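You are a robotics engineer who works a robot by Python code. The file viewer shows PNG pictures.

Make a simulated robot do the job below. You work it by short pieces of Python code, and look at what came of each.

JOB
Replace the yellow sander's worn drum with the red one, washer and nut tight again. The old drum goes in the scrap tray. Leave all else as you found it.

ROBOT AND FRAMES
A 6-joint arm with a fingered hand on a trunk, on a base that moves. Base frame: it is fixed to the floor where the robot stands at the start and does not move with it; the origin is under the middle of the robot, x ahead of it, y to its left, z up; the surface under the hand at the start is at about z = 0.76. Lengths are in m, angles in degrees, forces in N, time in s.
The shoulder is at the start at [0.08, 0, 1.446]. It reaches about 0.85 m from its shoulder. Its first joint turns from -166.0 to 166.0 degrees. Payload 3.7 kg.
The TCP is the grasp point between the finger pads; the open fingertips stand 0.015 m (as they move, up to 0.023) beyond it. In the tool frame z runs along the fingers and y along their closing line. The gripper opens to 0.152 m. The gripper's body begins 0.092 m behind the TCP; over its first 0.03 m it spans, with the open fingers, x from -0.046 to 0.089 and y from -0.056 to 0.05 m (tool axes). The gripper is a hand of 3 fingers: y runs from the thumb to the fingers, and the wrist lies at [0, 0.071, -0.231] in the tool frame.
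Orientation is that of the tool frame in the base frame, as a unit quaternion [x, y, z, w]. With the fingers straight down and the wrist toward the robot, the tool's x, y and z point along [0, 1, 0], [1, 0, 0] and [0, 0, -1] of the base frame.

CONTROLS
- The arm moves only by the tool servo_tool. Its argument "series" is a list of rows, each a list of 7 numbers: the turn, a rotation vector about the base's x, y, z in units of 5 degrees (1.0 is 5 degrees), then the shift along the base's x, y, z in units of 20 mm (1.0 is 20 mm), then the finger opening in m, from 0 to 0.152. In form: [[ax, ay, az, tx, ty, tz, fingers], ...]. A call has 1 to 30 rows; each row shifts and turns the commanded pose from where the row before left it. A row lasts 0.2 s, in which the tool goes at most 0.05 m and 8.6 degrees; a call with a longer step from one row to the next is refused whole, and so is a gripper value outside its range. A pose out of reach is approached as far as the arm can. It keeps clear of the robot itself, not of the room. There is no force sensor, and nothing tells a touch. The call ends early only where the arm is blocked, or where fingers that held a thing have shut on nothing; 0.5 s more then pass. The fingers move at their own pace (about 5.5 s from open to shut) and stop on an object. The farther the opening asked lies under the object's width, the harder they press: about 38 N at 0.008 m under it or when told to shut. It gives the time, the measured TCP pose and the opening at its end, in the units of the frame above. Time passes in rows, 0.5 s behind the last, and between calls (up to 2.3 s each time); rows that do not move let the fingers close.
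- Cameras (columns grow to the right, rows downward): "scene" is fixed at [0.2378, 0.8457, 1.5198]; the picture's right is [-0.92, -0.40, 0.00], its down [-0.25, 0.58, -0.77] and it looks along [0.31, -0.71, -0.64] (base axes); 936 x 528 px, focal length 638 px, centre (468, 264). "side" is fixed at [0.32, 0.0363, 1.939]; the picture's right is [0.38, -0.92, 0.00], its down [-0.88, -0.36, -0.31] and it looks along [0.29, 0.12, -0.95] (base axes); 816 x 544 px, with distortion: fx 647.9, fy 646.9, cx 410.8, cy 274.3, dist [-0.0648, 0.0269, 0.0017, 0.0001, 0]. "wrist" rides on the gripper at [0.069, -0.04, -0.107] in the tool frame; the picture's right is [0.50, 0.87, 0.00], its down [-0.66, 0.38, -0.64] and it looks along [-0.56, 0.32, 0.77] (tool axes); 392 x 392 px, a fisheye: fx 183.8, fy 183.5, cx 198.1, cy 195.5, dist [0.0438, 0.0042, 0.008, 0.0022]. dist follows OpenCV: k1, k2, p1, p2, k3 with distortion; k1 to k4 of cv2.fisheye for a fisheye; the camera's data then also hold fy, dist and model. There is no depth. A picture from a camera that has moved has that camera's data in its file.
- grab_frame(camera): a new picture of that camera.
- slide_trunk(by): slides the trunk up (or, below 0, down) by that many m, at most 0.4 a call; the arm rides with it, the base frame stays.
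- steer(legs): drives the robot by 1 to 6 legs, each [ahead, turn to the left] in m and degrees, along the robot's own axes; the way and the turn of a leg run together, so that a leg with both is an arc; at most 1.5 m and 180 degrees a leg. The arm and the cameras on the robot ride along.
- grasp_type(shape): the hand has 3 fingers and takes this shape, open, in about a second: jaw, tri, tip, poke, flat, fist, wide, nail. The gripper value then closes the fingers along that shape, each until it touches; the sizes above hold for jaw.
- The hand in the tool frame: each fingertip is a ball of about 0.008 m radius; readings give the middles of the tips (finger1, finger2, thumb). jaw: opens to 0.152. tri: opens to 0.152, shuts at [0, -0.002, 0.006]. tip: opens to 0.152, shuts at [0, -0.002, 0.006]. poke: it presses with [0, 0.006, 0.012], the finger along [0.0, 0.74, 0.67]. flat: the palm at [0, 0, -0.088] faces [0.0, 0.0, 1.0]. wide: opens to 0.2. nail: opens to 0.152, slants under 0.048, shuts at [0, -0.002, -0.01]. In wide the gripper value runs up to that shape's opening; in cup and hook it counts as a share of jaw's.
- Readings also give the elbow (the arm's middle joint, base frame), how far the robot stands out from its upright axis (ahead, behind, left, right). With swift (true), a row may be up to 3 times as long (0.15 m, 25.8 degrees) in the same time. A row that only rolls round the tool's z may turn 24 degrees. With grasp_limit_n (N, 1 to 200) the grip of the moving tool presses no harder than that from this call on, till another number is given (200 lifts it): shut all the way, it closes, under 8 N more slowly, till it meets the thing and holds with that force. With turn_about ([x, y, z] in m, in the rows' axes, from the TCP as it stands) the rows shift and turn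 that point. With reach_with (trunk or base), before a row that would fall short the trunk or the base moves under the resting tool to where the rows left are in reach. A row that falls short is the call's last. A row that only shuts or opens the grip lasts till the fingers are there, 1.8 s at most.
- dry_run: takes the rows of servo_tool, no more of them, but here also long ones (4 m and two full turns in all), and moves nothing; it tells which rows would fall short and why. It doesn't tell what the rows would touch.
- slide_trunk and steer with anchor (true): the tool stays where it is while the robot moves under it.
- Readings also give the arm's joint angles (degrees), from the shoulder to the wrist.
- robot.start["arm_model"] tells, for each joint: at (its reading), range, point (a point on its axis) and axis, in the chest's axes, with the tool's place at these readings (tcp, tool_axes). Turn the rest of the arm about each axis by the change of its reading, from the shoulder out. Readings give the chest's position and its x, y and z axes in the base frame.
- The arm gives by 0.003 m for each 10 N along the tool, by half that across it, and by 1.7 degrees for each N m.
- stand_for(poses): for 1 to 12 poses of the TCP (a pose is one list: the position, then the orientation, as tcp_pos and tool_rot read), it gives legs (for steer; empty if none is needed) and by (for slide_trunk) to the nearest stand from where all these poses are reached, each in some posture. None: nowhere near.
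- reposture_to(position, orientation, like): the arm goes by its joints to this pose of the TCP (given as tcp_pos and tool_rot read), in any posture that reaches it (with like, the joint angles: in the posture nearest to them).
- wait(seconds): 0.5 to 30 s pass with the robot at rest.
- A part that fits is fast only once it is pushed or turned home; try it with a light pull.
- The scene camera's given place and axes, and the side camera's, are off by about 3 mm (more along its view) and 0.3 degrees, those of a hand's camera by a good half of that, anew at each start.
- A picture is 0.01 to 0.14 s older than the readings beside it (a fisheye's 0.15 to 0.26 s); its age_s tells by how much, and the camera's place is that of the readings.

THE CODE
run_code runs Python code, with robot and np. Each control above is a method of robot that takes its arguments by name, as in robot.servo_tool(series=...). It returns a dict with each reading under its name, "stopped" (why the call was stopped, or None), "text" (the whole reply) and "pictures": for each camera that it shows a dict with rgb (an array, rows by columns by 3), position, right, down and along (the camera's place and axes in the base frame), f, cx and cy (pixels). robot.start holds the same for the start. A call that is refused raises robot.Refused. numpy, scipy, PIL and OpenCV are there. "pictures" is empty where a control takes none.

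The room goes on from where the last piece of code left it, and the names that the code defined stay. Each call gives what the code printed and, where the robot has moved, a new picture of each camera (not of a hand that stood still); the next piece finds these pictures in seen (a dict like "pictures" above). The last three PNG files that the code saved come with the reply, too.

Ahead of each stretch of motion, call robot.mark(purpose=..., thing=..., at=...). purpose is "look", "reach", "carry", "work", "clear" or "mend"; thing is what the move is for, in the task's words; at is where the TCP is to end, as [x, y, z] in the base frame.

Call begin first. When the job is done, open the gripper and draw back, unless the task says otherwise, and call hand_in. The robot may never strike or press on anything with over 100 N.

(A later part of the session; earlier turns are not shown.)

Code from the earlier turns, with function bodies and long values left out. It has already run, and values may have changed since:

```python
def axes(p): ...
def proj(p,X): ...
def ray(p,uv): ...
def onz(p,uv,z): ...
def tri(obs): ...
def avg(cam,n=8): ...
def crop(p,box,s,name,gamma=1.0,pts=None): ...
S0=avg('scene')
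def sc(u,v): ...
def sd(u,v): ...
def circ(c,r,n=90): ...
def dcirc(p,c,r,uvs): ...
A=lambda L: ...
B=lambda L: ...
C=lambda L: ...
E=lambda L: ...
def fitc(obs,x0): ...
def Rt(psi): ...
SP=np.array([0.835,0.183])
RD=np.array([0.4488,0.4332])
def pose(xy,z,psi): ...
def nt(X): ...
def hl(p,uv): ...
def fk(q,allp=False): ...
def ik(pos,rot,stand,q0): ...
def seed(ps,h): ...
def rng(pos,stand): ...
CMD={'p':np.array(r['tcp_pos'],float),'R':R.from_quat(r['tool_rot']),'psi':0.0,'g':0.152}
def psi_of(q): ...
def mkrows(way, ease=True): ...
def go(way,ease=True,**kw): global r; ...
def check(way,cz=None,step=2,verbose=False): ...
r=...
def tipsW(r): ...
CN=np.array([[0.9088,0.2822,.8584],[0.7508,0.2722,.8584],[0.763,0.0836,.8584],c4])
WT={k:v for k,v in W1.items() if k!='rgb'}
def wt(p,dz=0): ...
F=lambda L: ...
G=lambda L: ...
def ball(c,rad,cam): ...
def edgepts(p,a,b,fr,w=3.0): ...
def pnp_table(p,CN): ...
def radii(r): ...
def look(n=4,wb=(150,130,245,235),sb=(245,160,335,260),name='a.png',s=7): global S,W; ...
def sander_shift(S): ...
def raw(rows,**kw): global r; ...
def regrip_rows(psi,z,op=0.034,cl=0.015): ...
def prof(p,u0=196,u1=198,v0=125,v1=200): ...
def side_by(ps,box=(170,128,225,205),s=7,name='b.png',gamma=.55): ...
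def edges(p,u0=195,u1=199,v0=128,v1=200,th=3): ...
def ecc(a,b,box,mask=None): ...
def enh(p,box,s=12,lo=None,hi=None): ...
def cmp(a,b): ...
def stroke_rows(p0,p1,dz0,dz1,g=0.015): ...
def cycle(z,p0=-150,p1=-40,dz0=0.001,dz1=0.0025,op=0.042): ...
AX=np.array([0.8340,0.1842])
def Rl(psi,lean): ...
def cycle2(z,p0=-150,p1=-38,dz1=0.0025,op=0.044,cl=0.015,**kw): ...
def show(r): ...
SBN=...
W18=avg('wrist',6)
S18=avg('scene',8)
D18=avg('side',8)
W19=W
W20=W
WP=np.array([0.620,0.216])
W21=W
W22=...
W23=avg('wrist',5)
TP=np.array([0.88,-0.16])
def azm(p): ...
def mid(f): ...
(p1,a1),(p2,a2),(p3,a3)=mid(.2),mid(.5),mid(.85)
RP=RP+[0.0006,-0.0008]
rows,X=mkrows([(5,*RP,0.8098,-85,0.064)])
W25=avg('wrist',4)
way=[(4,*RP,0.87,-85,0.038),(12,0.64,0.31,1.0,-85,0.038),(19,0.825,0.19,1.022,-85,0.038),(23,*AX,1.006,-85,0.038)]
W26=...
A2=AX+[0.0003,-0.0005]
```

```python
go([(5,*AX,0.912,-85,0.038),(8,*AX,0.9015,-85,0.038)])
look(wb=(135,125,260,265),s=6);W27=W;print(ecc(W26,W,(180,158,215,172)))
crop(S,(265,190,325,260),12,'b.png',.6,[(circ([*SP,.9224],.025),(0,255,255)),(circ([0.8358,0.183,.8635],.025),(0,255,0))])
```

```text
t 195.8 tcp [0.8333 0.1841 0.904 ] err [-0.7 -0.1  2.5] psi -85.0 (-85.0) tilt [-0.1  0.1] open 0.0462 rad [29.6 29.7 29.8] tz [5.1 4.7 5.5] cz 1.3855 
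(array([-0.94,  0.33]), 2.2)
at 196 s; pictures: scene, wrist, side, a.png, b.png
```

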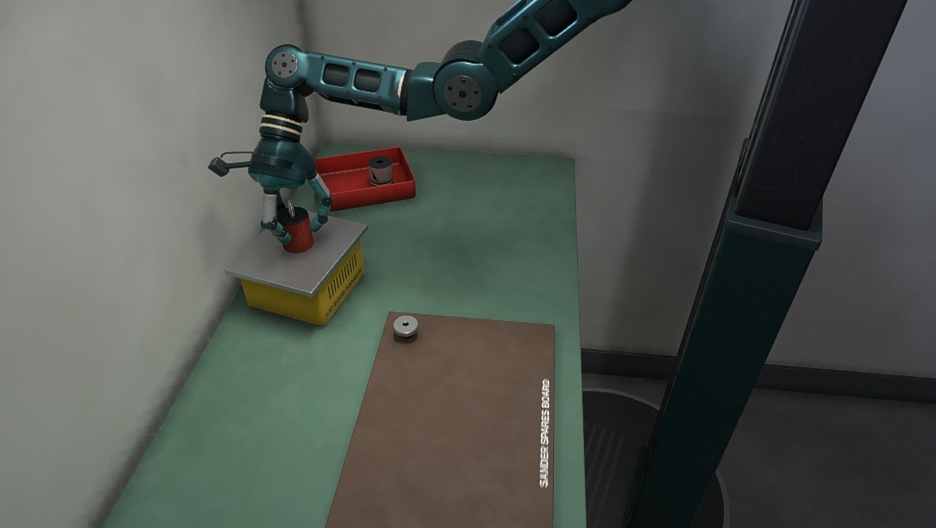

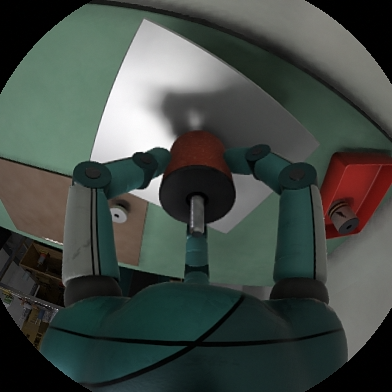

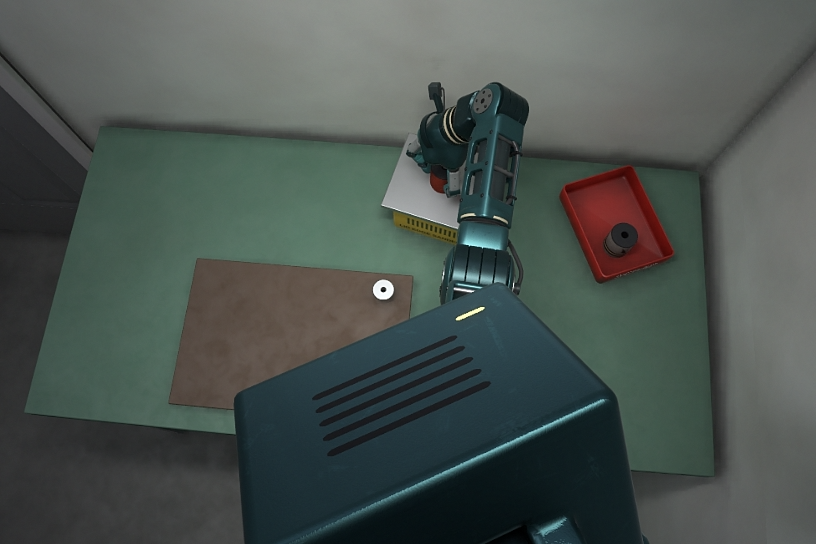

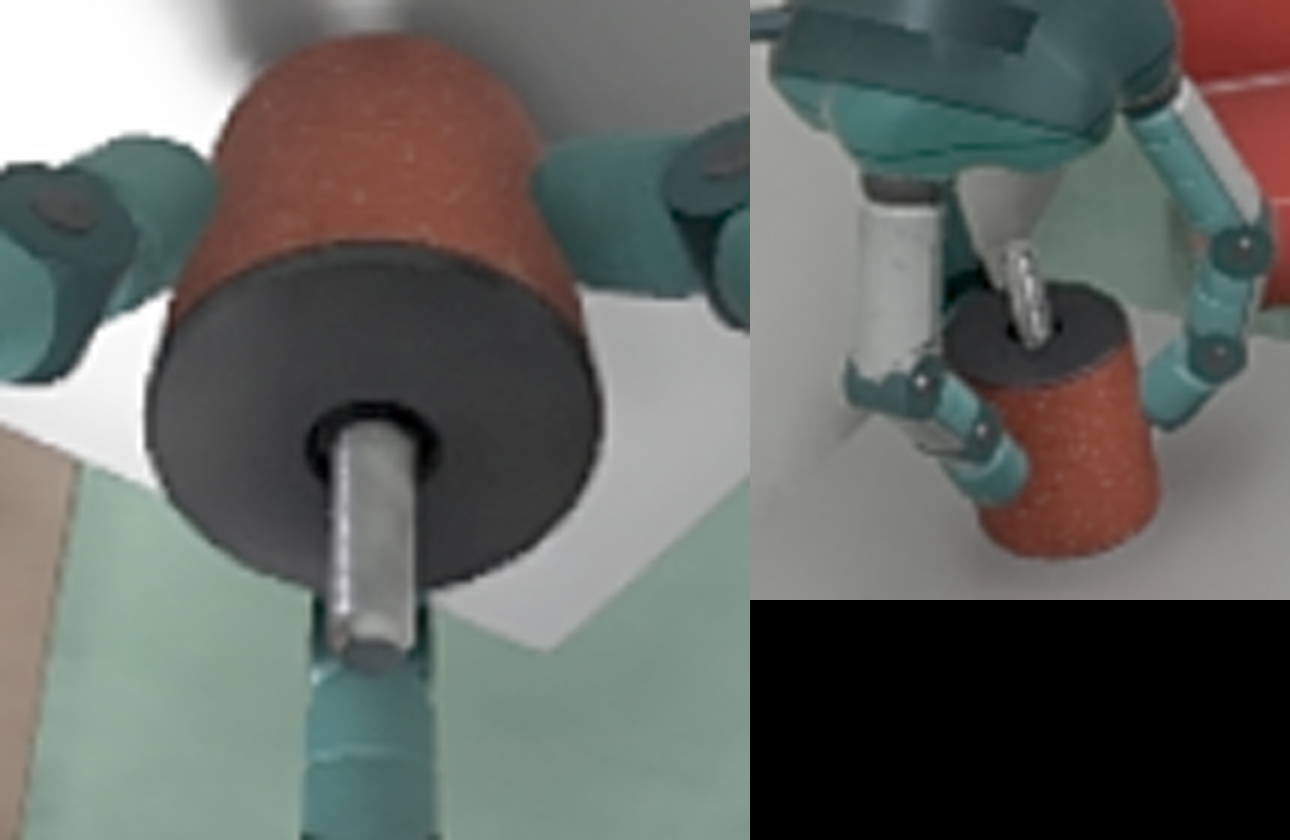

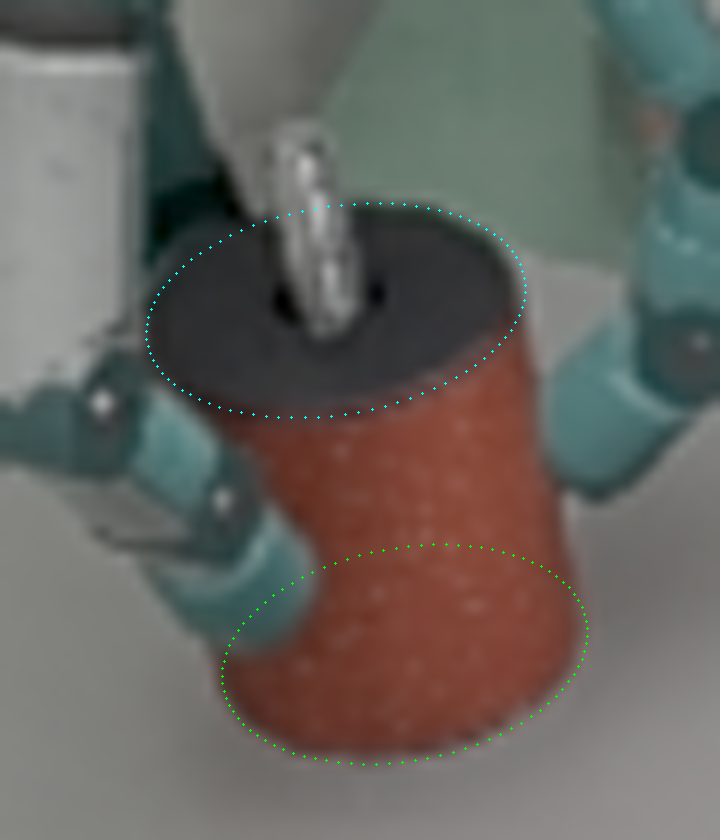

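```python
robot.mark(purpose='clear',thing='red drum',at=[*AX,0.98])
raw([[0,0,0,0,0,0.002/.02,0.045],[0,0,0,0,0,0,0.07]])
way=[(6,*AX,0.982,-85,0.07),(8,0.82,0.186,0.992,-85,0.068),(13,0.70,0.205,0.96,-85,0.06),(18,0.624,0.2155,0.86,-85,0.06),(24,*WP,0.7953,-85,0.052)]
if check(way):
    robot.mark(purpose='reach',thing='washer',at=[*WP,0.7953])
    go(way);look(sb=SBN);print([e[0] for e in edges(W,v1=204,th=5)]);print([e[0] for e in edges(W21,v1=204,th=5)]);print(ecc(W21,W,(180,150,215,200)))
```

```text
t 197.3 tcp [0.8334 0.1841 0.9044] err [-0.6 -0.1  0.9] psi -85.0 (-85.0) tilt [-0.1  0.1] open 0.0701 rad [42.4 41.6 43.1] tz [5.5 5.7 5.3] cz 1.3868 
max step 0.0 0.0299 worst 0.0 min elbow 58
t 202.4 tcp [0.6189 0.2167 0.7957] err [-1.1  0.7  0.4] psi -84.8 (-85.0) tilt [-0.1  0.1] open 0.051 rad [34.6 34.6 33.2] tz [6.  6.1 5.8] cz 1.3868 
[148.3, 152.69, 155.02, 171.86, 175.91, 180.77, 183.16, 196.62, 199.76]
[150.7, 155.32, 157.67, 174.91, 183.72, 186.46, 199.45]
(array([-0.27, -2.82]), 3.8)
at 202 s; pictures: scene, wrist, side, a.png
```

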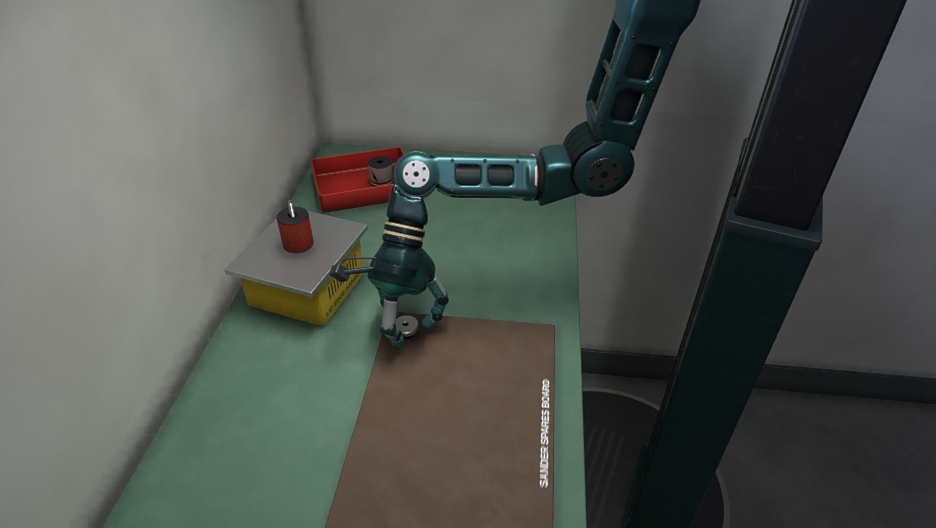

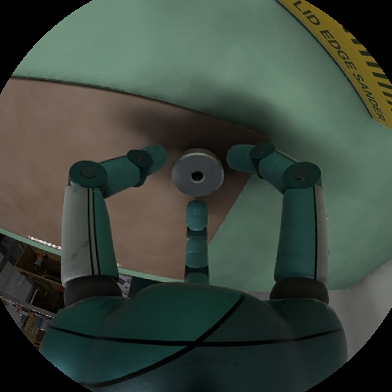

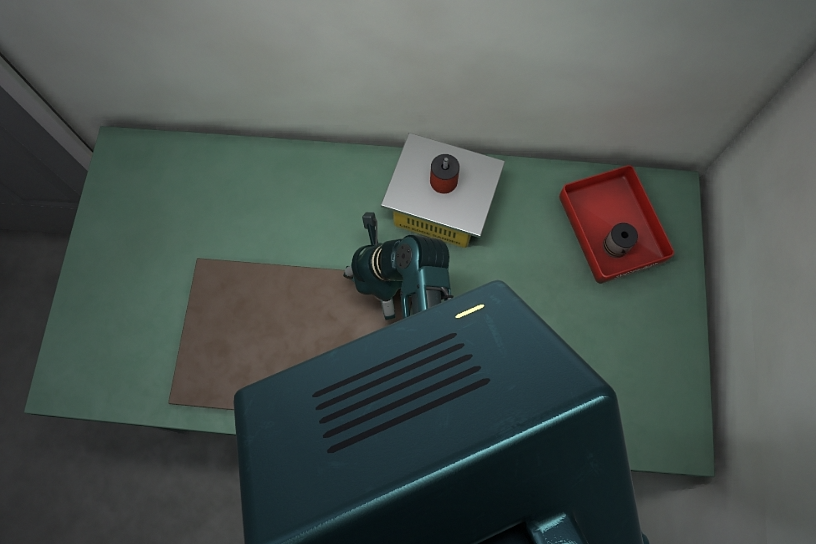

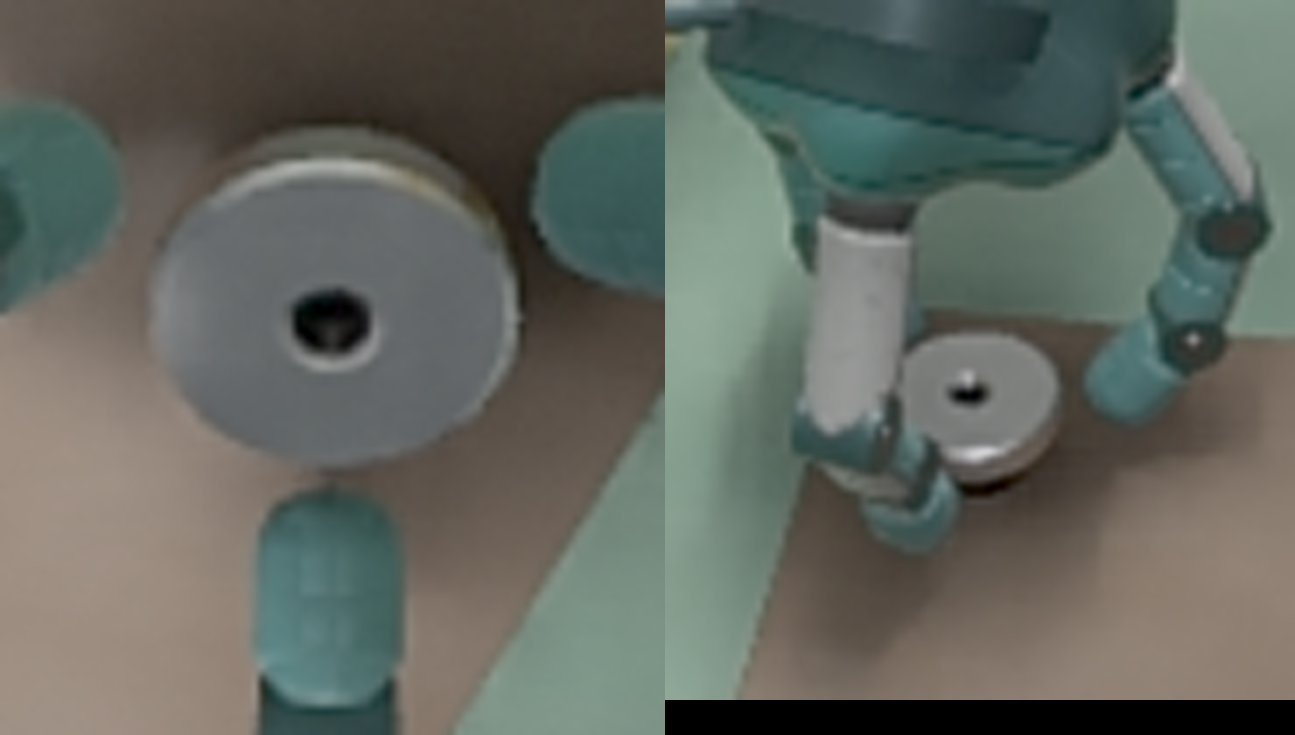

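```python
raw([[0,0,0,0,0,-0.0012/.02,0.047]]+[[0,0,0,0,0,0,0.028]]*2,grasp_limit_n=10);W28=avg('wrist',4);print([e[0] for e in edges(W28,v1=204,th=5)])
way=[(5,*WP,0.855,-85,0.028),(10,0.70,0.203,0.96,-85,0.028),(16,0.827,0.1852,0.99,-85,0.028),(20,*AX,0.9705,-85,0.028),(22,*AX,0.969,-85,0.028)]
if 0.034<r['opening']<0.044 and check(way):
    robot.mark(purpose='carry',thing='washer',at=[*AX,0.937])
    go(way);look();W29=W;S29=S;print([e[0] for e in edges(W,v1=204,th=5)])
    side_by([W19,W20,W29],box=(165,125,230,205),s=7)
```

```text
t 203.7 tcp [0.6185 0.2165 0.7945] err [-1.5  0.5  0.4] psi -85.0 (-85.0) tilt [-0.1  0.1] open 0.0372 rad [26.  26.2 25.2] tz [3.8 5.8 6.5] cz 1.3868 
[151.63, 156.06, 158.67, 175.61, 178.43, 181.98, 184.3, 187.24, 200.25]
max step 0.0 0.0321 worst 0.0 min elbow 70
t 208.6 tcp [0.8307 0.1866 0.9696] err [-3.3  2.4  0.6] psi -84.8 (-85.0) tilt [-0.1  0.1] open 0.0368 rad [26.  25.6 25.2] tz [3.8 4.9 6.5] cz 1.3868 
[146.09, 148.81, 156.35, 158.69, 175.52, 180.66, 185.47, 194.09, 201.26]
at 209 s; pictures: scene, wrist, side, a.png, b.png
```

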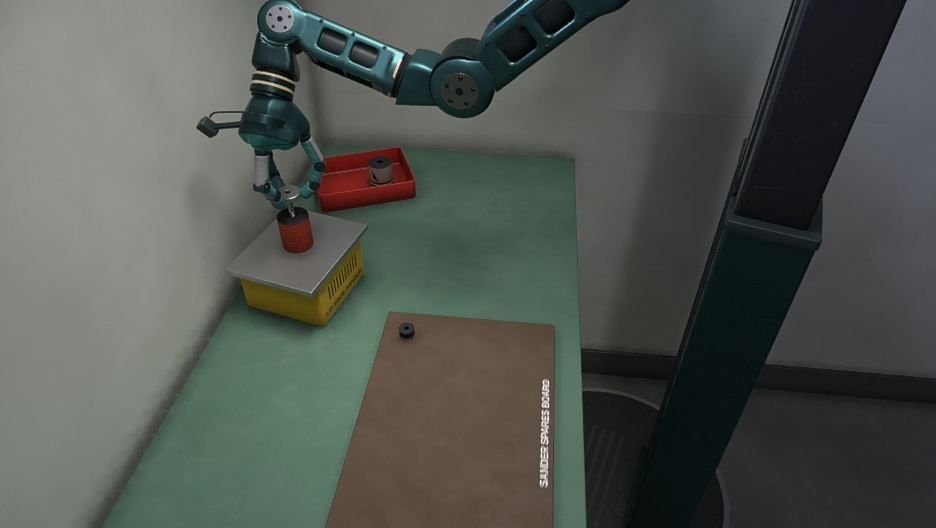

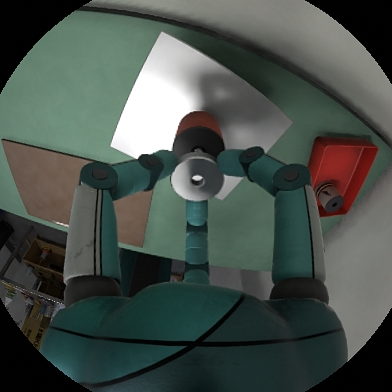

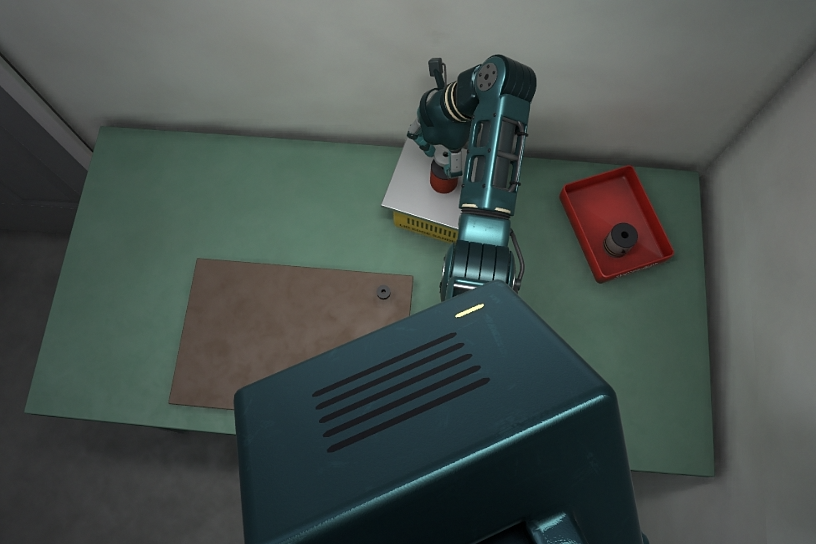

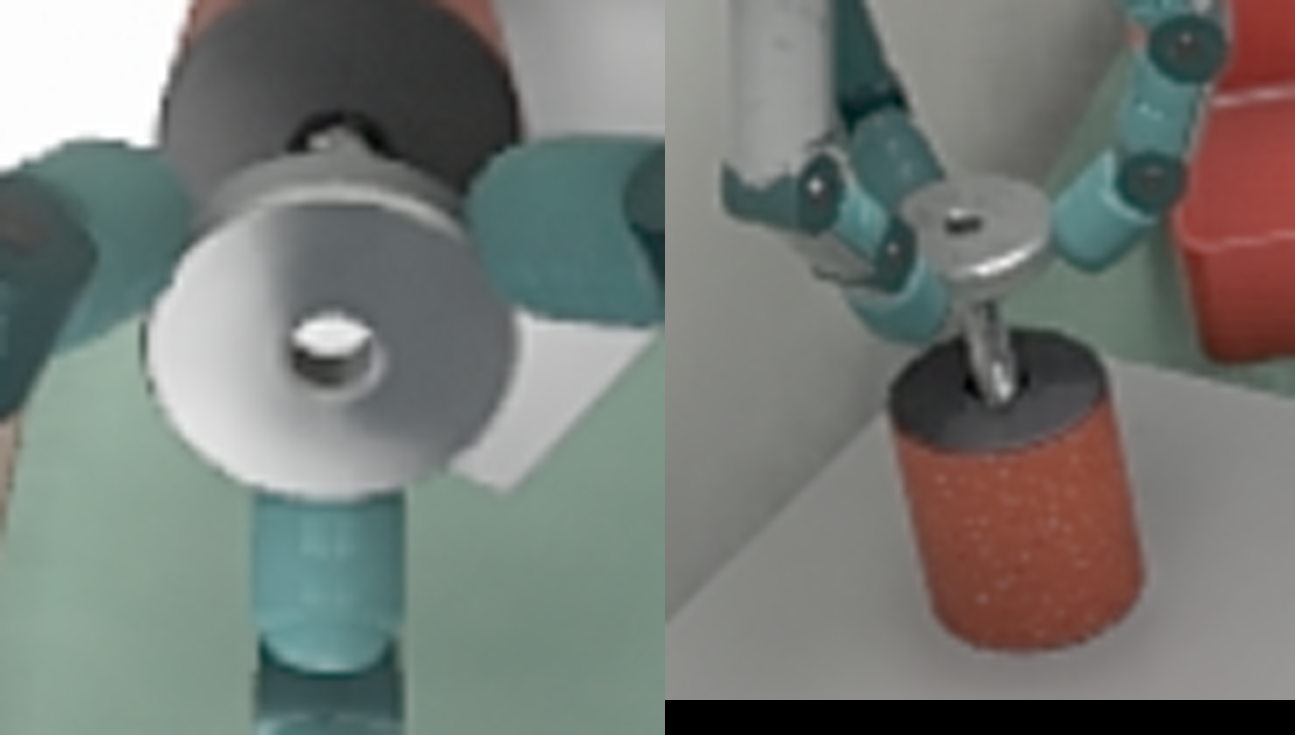

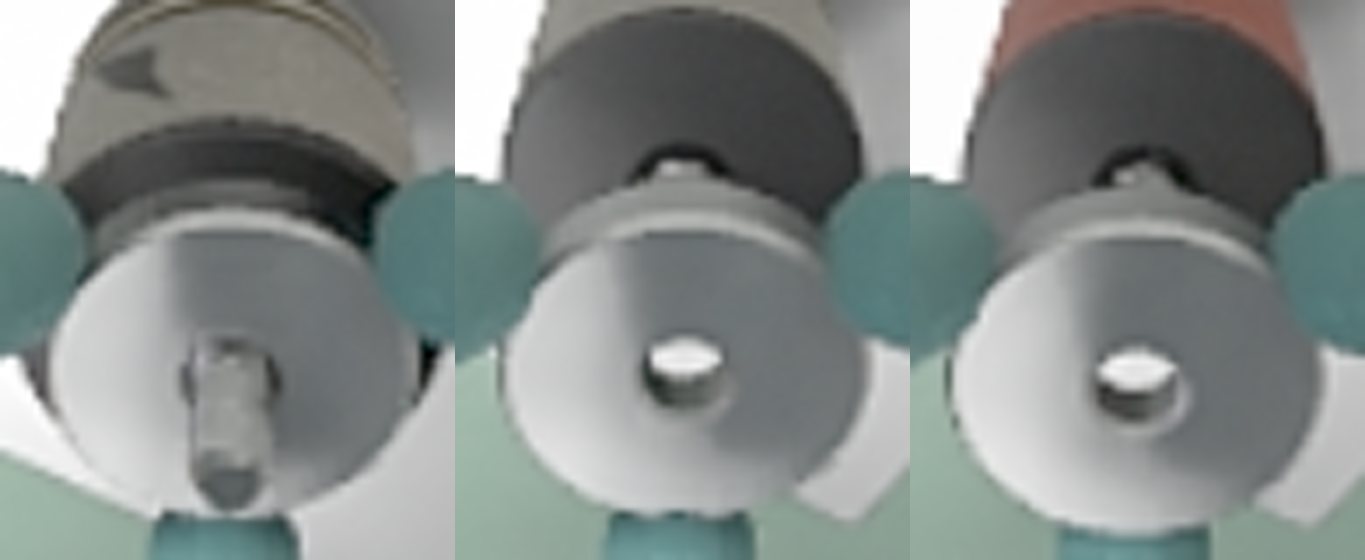

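```python
def camw(p,psi,pos):
    q=dict(WT);Rm=Rt(psi);q['rgb']=p['rgb']
    for k in ('right','down','along'): q[k]=Rm.apply(WT[k])
    q['position']=np.array(pos)+Rm.apply(WT['position']);return q
def tcp_vis(p,psi,z):
    q=camw(p,psi,[*SP,z])
    for i in range(2):
        x,res,n=pnp_table(q,CN);q['position']=x
    return (x-Rt(psi).apply(WT['position'])).round(4),round(float(res),2),n
for nm,p,z in [('W18',W18,.947),('W19',W19,.936),('W20',W20,.972),('W22',W22,.907),('W27',W27,.904),('W29',W29,.969)]: print(nm,tcp_vis(p,-85,z))
print('drum',ecc(W20,W29,(168,125,226,150)),'washer hole',ecc(W20,W29,(186,168,210,190)))
```

```text
W18 (array([0.8375, 0.1849, 0.9486]), 0.24, 91)
W19 (array([0.8367, 0.1852, 0.9362]), 0.35, 83)
W20 (array([0.836 , 0.185 , 0.9714]), 0.3, 87)
W22 (array([0.8357, 0.1838, 0.908 ]), 0.47, 88)
W27 (array([0.8362, 0.185 , 0.9026]), 0.41, 82)
W29 (array([0.8355, 0.1858, 0.9701]), 0.4, 87)
drum (array([ 1.07, -0.13]), 7.5) washer hole (array([-0.56,  1.68]), 7.9)
at 209 s; pictures: none, as the robot has not moved
```

```python
A3=AX+[0.0008,-0.0007]
go([(1,*A3,0.9665,-85,0.028),(4,*A3,0.958,-85,0.028)],ease=False);look();print([e[0] for e in edges(W,v1=204,th=5)],tcp_vis(W,-85,.959))
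```

```text
t 209.9 tcp [0.8332 0.1834 0.9586] err [-1.6 -0.1  0.6] psi -84.8 (-85.0) tilt [-0.1  0.1] open 0.0363 rad [26.  25.6 25.2] tz [3.8 4.9 6.5] cz 1.3868 
[130.84, 133.61, 151.77, 156.46, 158.74, 175.84, 180.68, 185.46, 194.87, 200.94] (array([0.837 , 0.1848, 0.9597]), 0.4, 82)
at 210 s; pictures: scene, wrist, side, a.png
```

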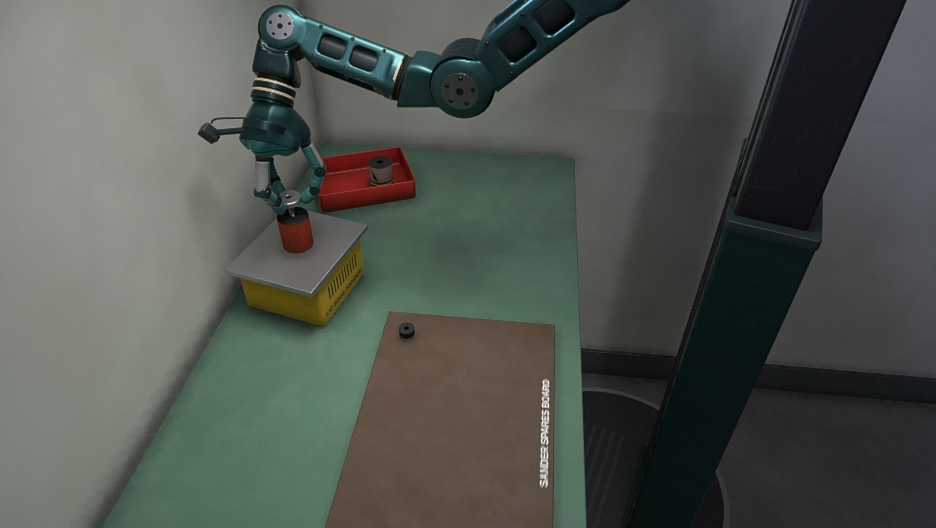

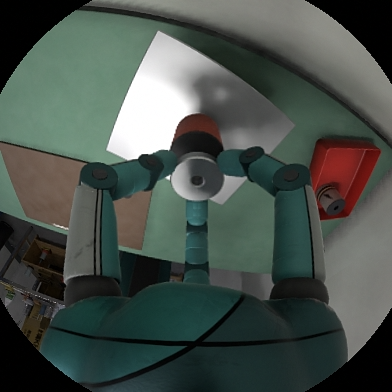

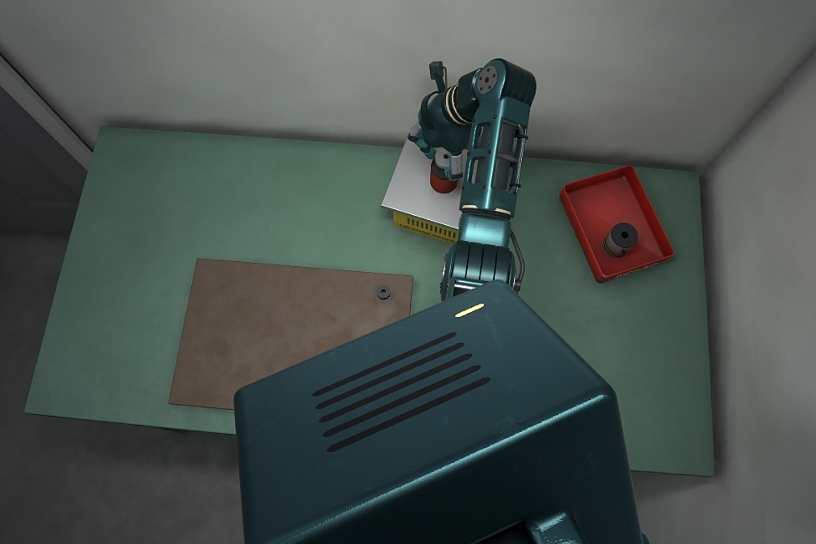

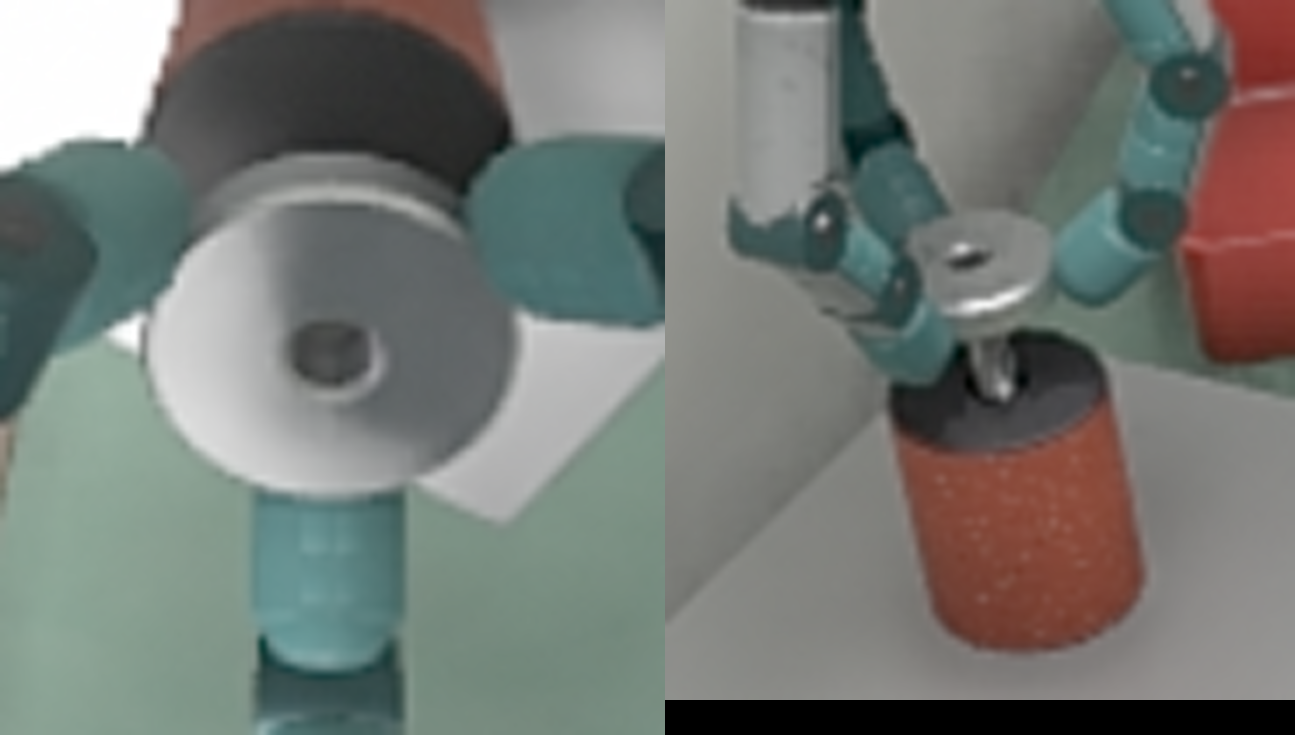

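```python
go([(5,*(AX+[0.0004,-0.0003]),0.9352,-85,0.028)])
if r['tcp_pos'][2]<0.9385:
    robot.mark(purpose='clear',thing='washer',at=[*AX,0.936])
    raw([[0,0,0,0,0,0,0.06]])
look();W30=W;S30=S;print([e[0] for e in edges(W,v1=204,th=5)]);print([e[0] for e in edges(W19,v1=204,th=5)])
D30=avg('side',6);print('nut moved',ecc(S18,S30,(396,320,418,342)),ecc(D18,D30,(373,282,394,303)))
```

```text
t 211.4 tcp [0.8327 0.1853 0.9381] err [-1.7  1.4  2.9] psi -85.0 (-85.0) tilt [-0.1  0.1] open 0.037 rad [26.  25.6 25.2] tz [3.8 4.9 6.5] cz 1.3851 
t 212.7 tcp [0.834  0.1852 0.935 ] err [-0.4  1.3 -0.2] psi -84.8 (-85.0) tilt [-0.1  0.1] open 0.0613 rad [37.7 38.7 38.5] tz [5.5 6.8 5.9] cz 1.3858 
[138.0, 143.83, 146.83, 151.85, 156.47, 158.75, 172.84, 175.12, 177.9, 194.25, 200.32]
[141.62, 144.79, 150.63, 154.94, 157.61, 173.33, 175.8, 181.78, 189.28, 191.71, 199.01, 201.42]
nut moved (array([ 0.  , -0.01]), 0.4) (array([ 0.01, -0.  ]), 0.4)
at 213 s; pictures: scene, wrist, side, a.png
```

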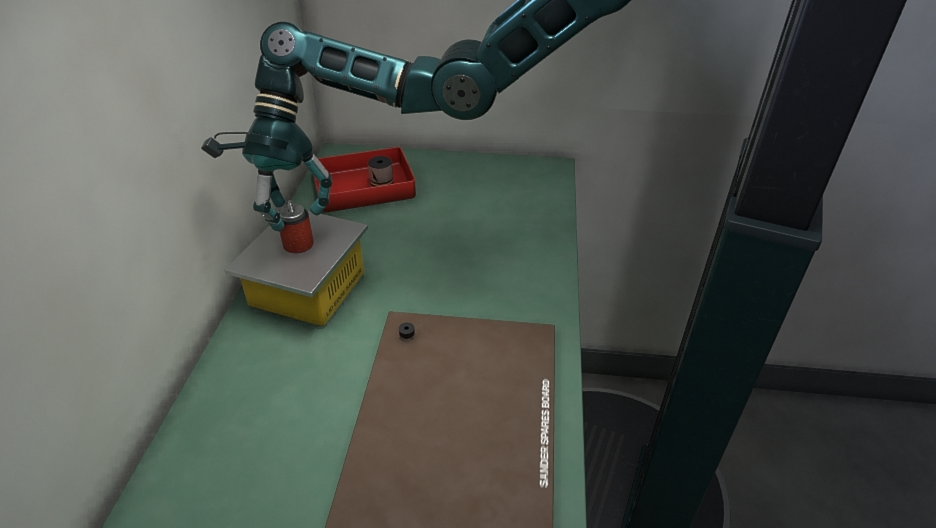

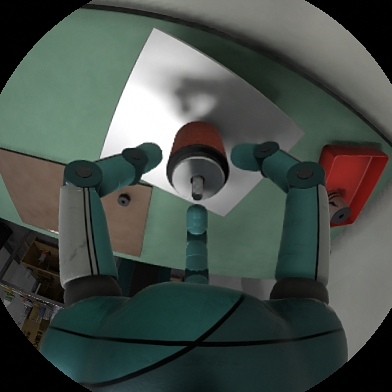

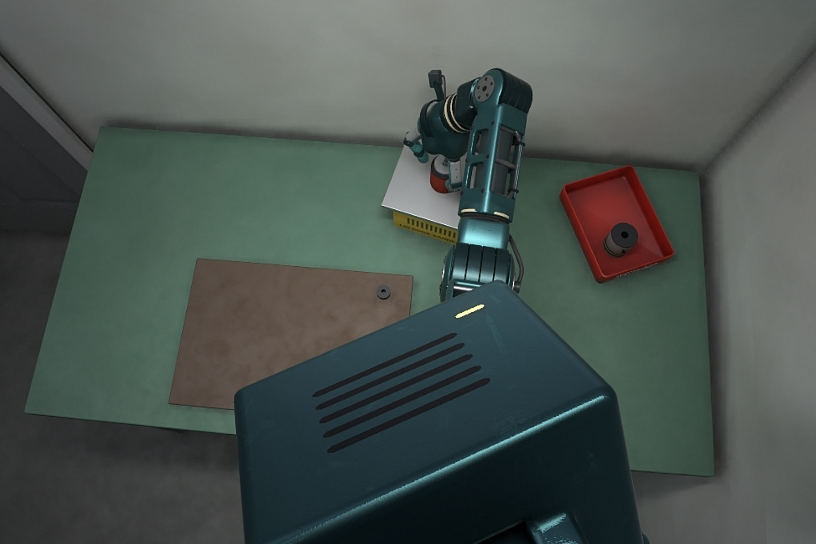

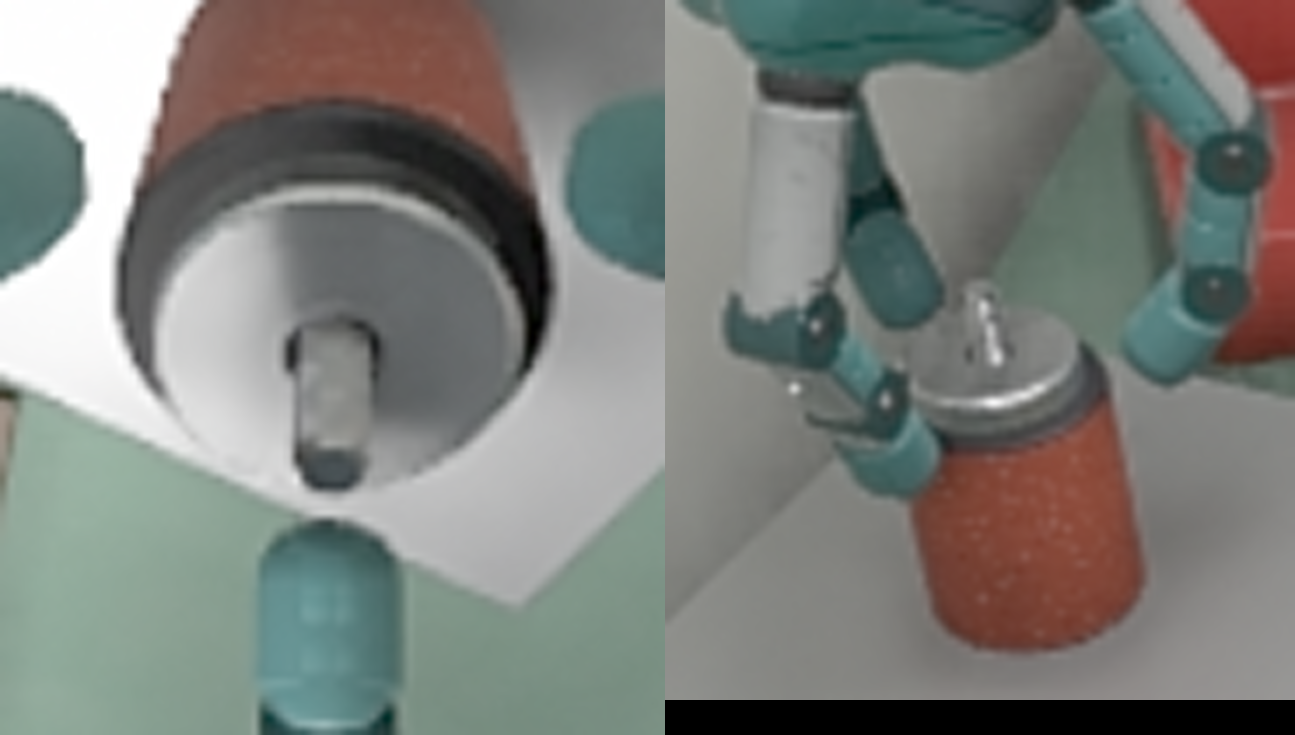

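```python
way=[(4,*AX,0.982,-85,0.06),(6,0.82,0.186,0.99,-85,0.055),(11,0.70,0.205,0.96,-85,0.042),(16,0.624,0.2155,0.855,-85,0.042),(21,*WP,0.789,-85,0.04),(23,*WP,0.783,-85,0.038)]
if check(way):
    robot.mark(purpose='reach',thing='nut',at=[*WP,0.783])
    go(way);look(sb=SBN);print([e[0] for e in edges(W,v1=204,th=4)])
    z=r['tcp_pos'][2];crop(wt(W),(160,145,235,215),12,'b.png',.5,[(circ([0,0,z-.782],.0125),(255,255,0))])
```

```text
max step 0.0 0.0307 worst 0.0 min elbow 64
t 217.6 tcp [0.6187 0.217  0.7829] err [-1.3  1.  -0.1] psi -84.8 (-85.0) tilt [-0.1  0.1] open 0.0377 rad [26.8 26.3 26.5] tz [6.3 5.6 6.1] cz 1.3858 
[152.83, 154.72, 158.75, 166.1, 176.29, 185.31, 193.86, 195.97, 198.17, 199.85]
at 218 s; pictures: scene, wrist, side, a.png, b.png
```

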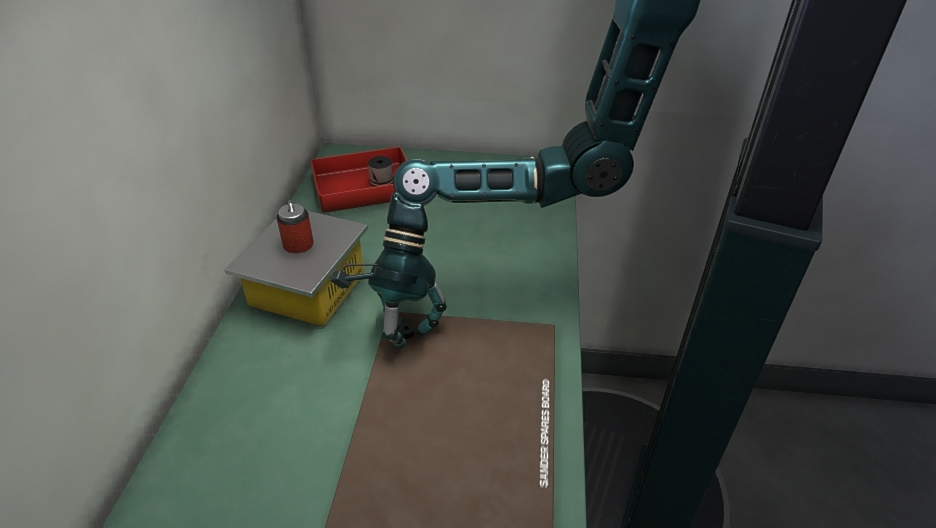

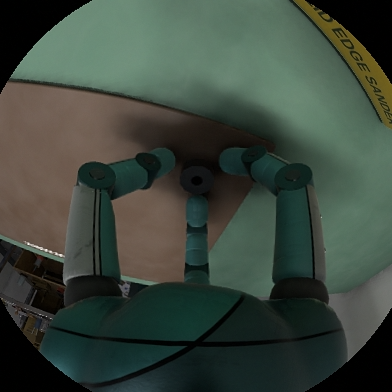

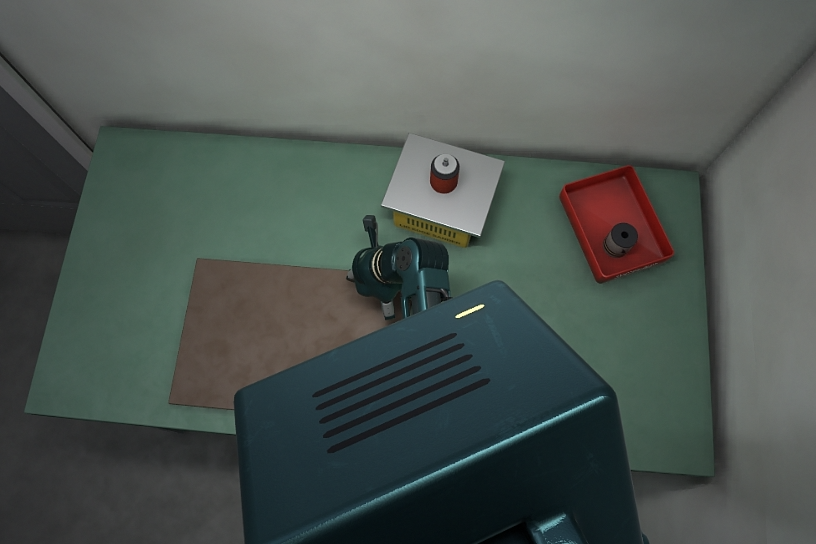

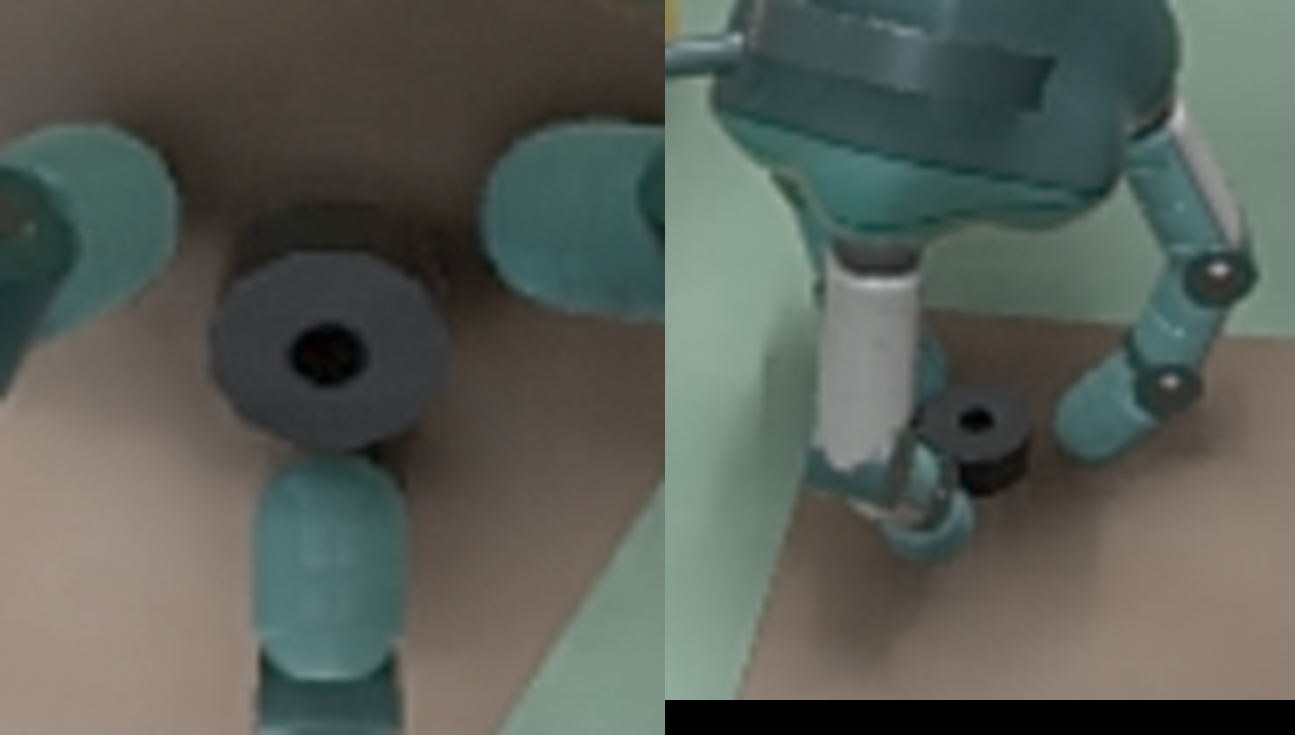

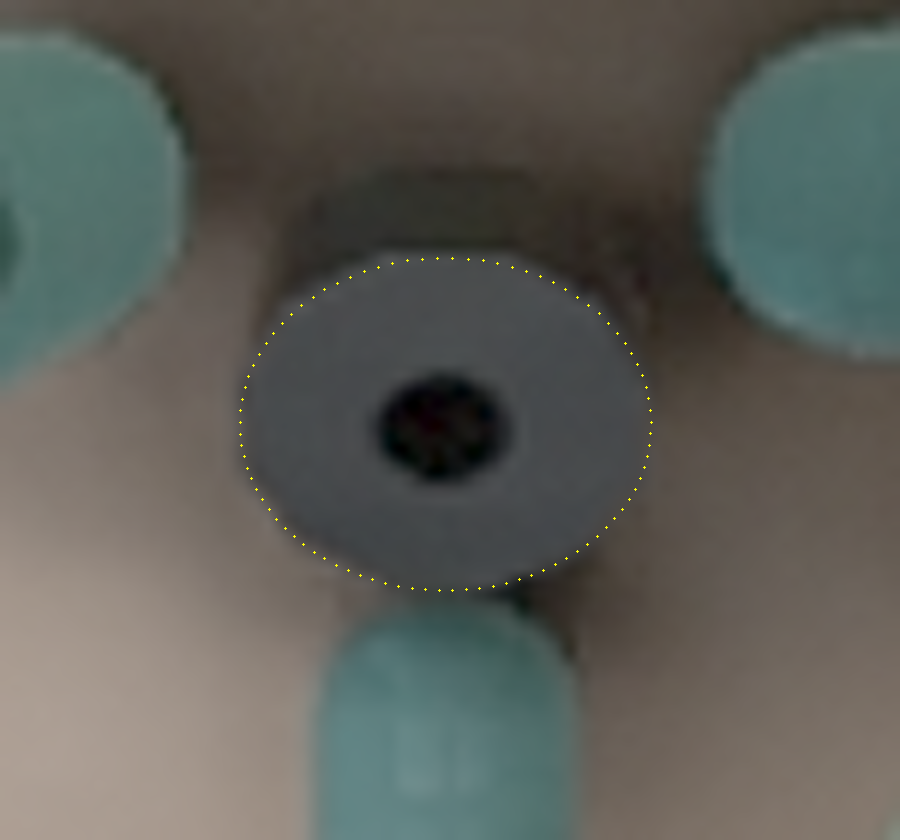

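```python
raw([[0,0,0,0,0,0,0.014]]*2,grasp_limit_n=14);W31=avg('wrist',4);print([e[0] for e in edges(W31,v1=204,th=4)])
A3=AX+[0.0006,-0.0005]
way=[(5,*WP,0.85,-85,0.014),(10,0.70,0.203,0.962,-85,0.014),(16,0.827,0.1852,0.993,-85,0.014),(20,*A3,0.976,-85,0.014),(22,*A3,0.9745,-85,0.014)]
if 0.019<r['opening']<0.031 and check(way):
    robot.mark(purpose='carry',thing='nut',at=[*AX,0.956])
    go(way);look();W32=W;S32=S;print([e[0] for e in edges(W,v1=204,th=4)],tcp_vis(W,-85,.975))
    z=r['tcp_pos'][2];crop(wt(W),(160,120,235,205),12,'b.png',.5,[(circ([0,0,0.0005],.0125),(255,255,0)),(circ([0,0,z-.9318],.02),(0,255,0)),(circ([0,0,z-.9318],.004),(255,0,0))])
```

```text
t 218.8 tcp [0.6185 0.2169 0.7828] err [-1.5  0.9 -0.2] psi -85.0 (-85.0) tilt [-0.1  0.1] open 0.0249 rad [17.9 18.1 18. ] tz [4.8 5.1 4.4] cz 1.3858 
[155.98, 169.65, 179.95, 188.87, 197.62]
max step 0.0 0.0334 worst 0.0 min elbow 70
t 223.7 tcp [0.8338 0.1857 0.977 ] err [-0.8  2.   2.5] psi -85.0 (-85.0) tilt [-0.1  0.1] open 0.024 rad [17.9 18.1 17.2] tz [4.8 5.1 5.5] cz 1.3858 
[131.7, 136.34, 145.08, 147.51, 150.5, 158.81, 161.34, 169.69, 179.52, 188.4, 197.16, 202.08] (array([0.8369, 0.1867, 0.9759]), 0.33, 82)
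at 224 s; pictures: scene, wrist, side, a.png, b.png
```

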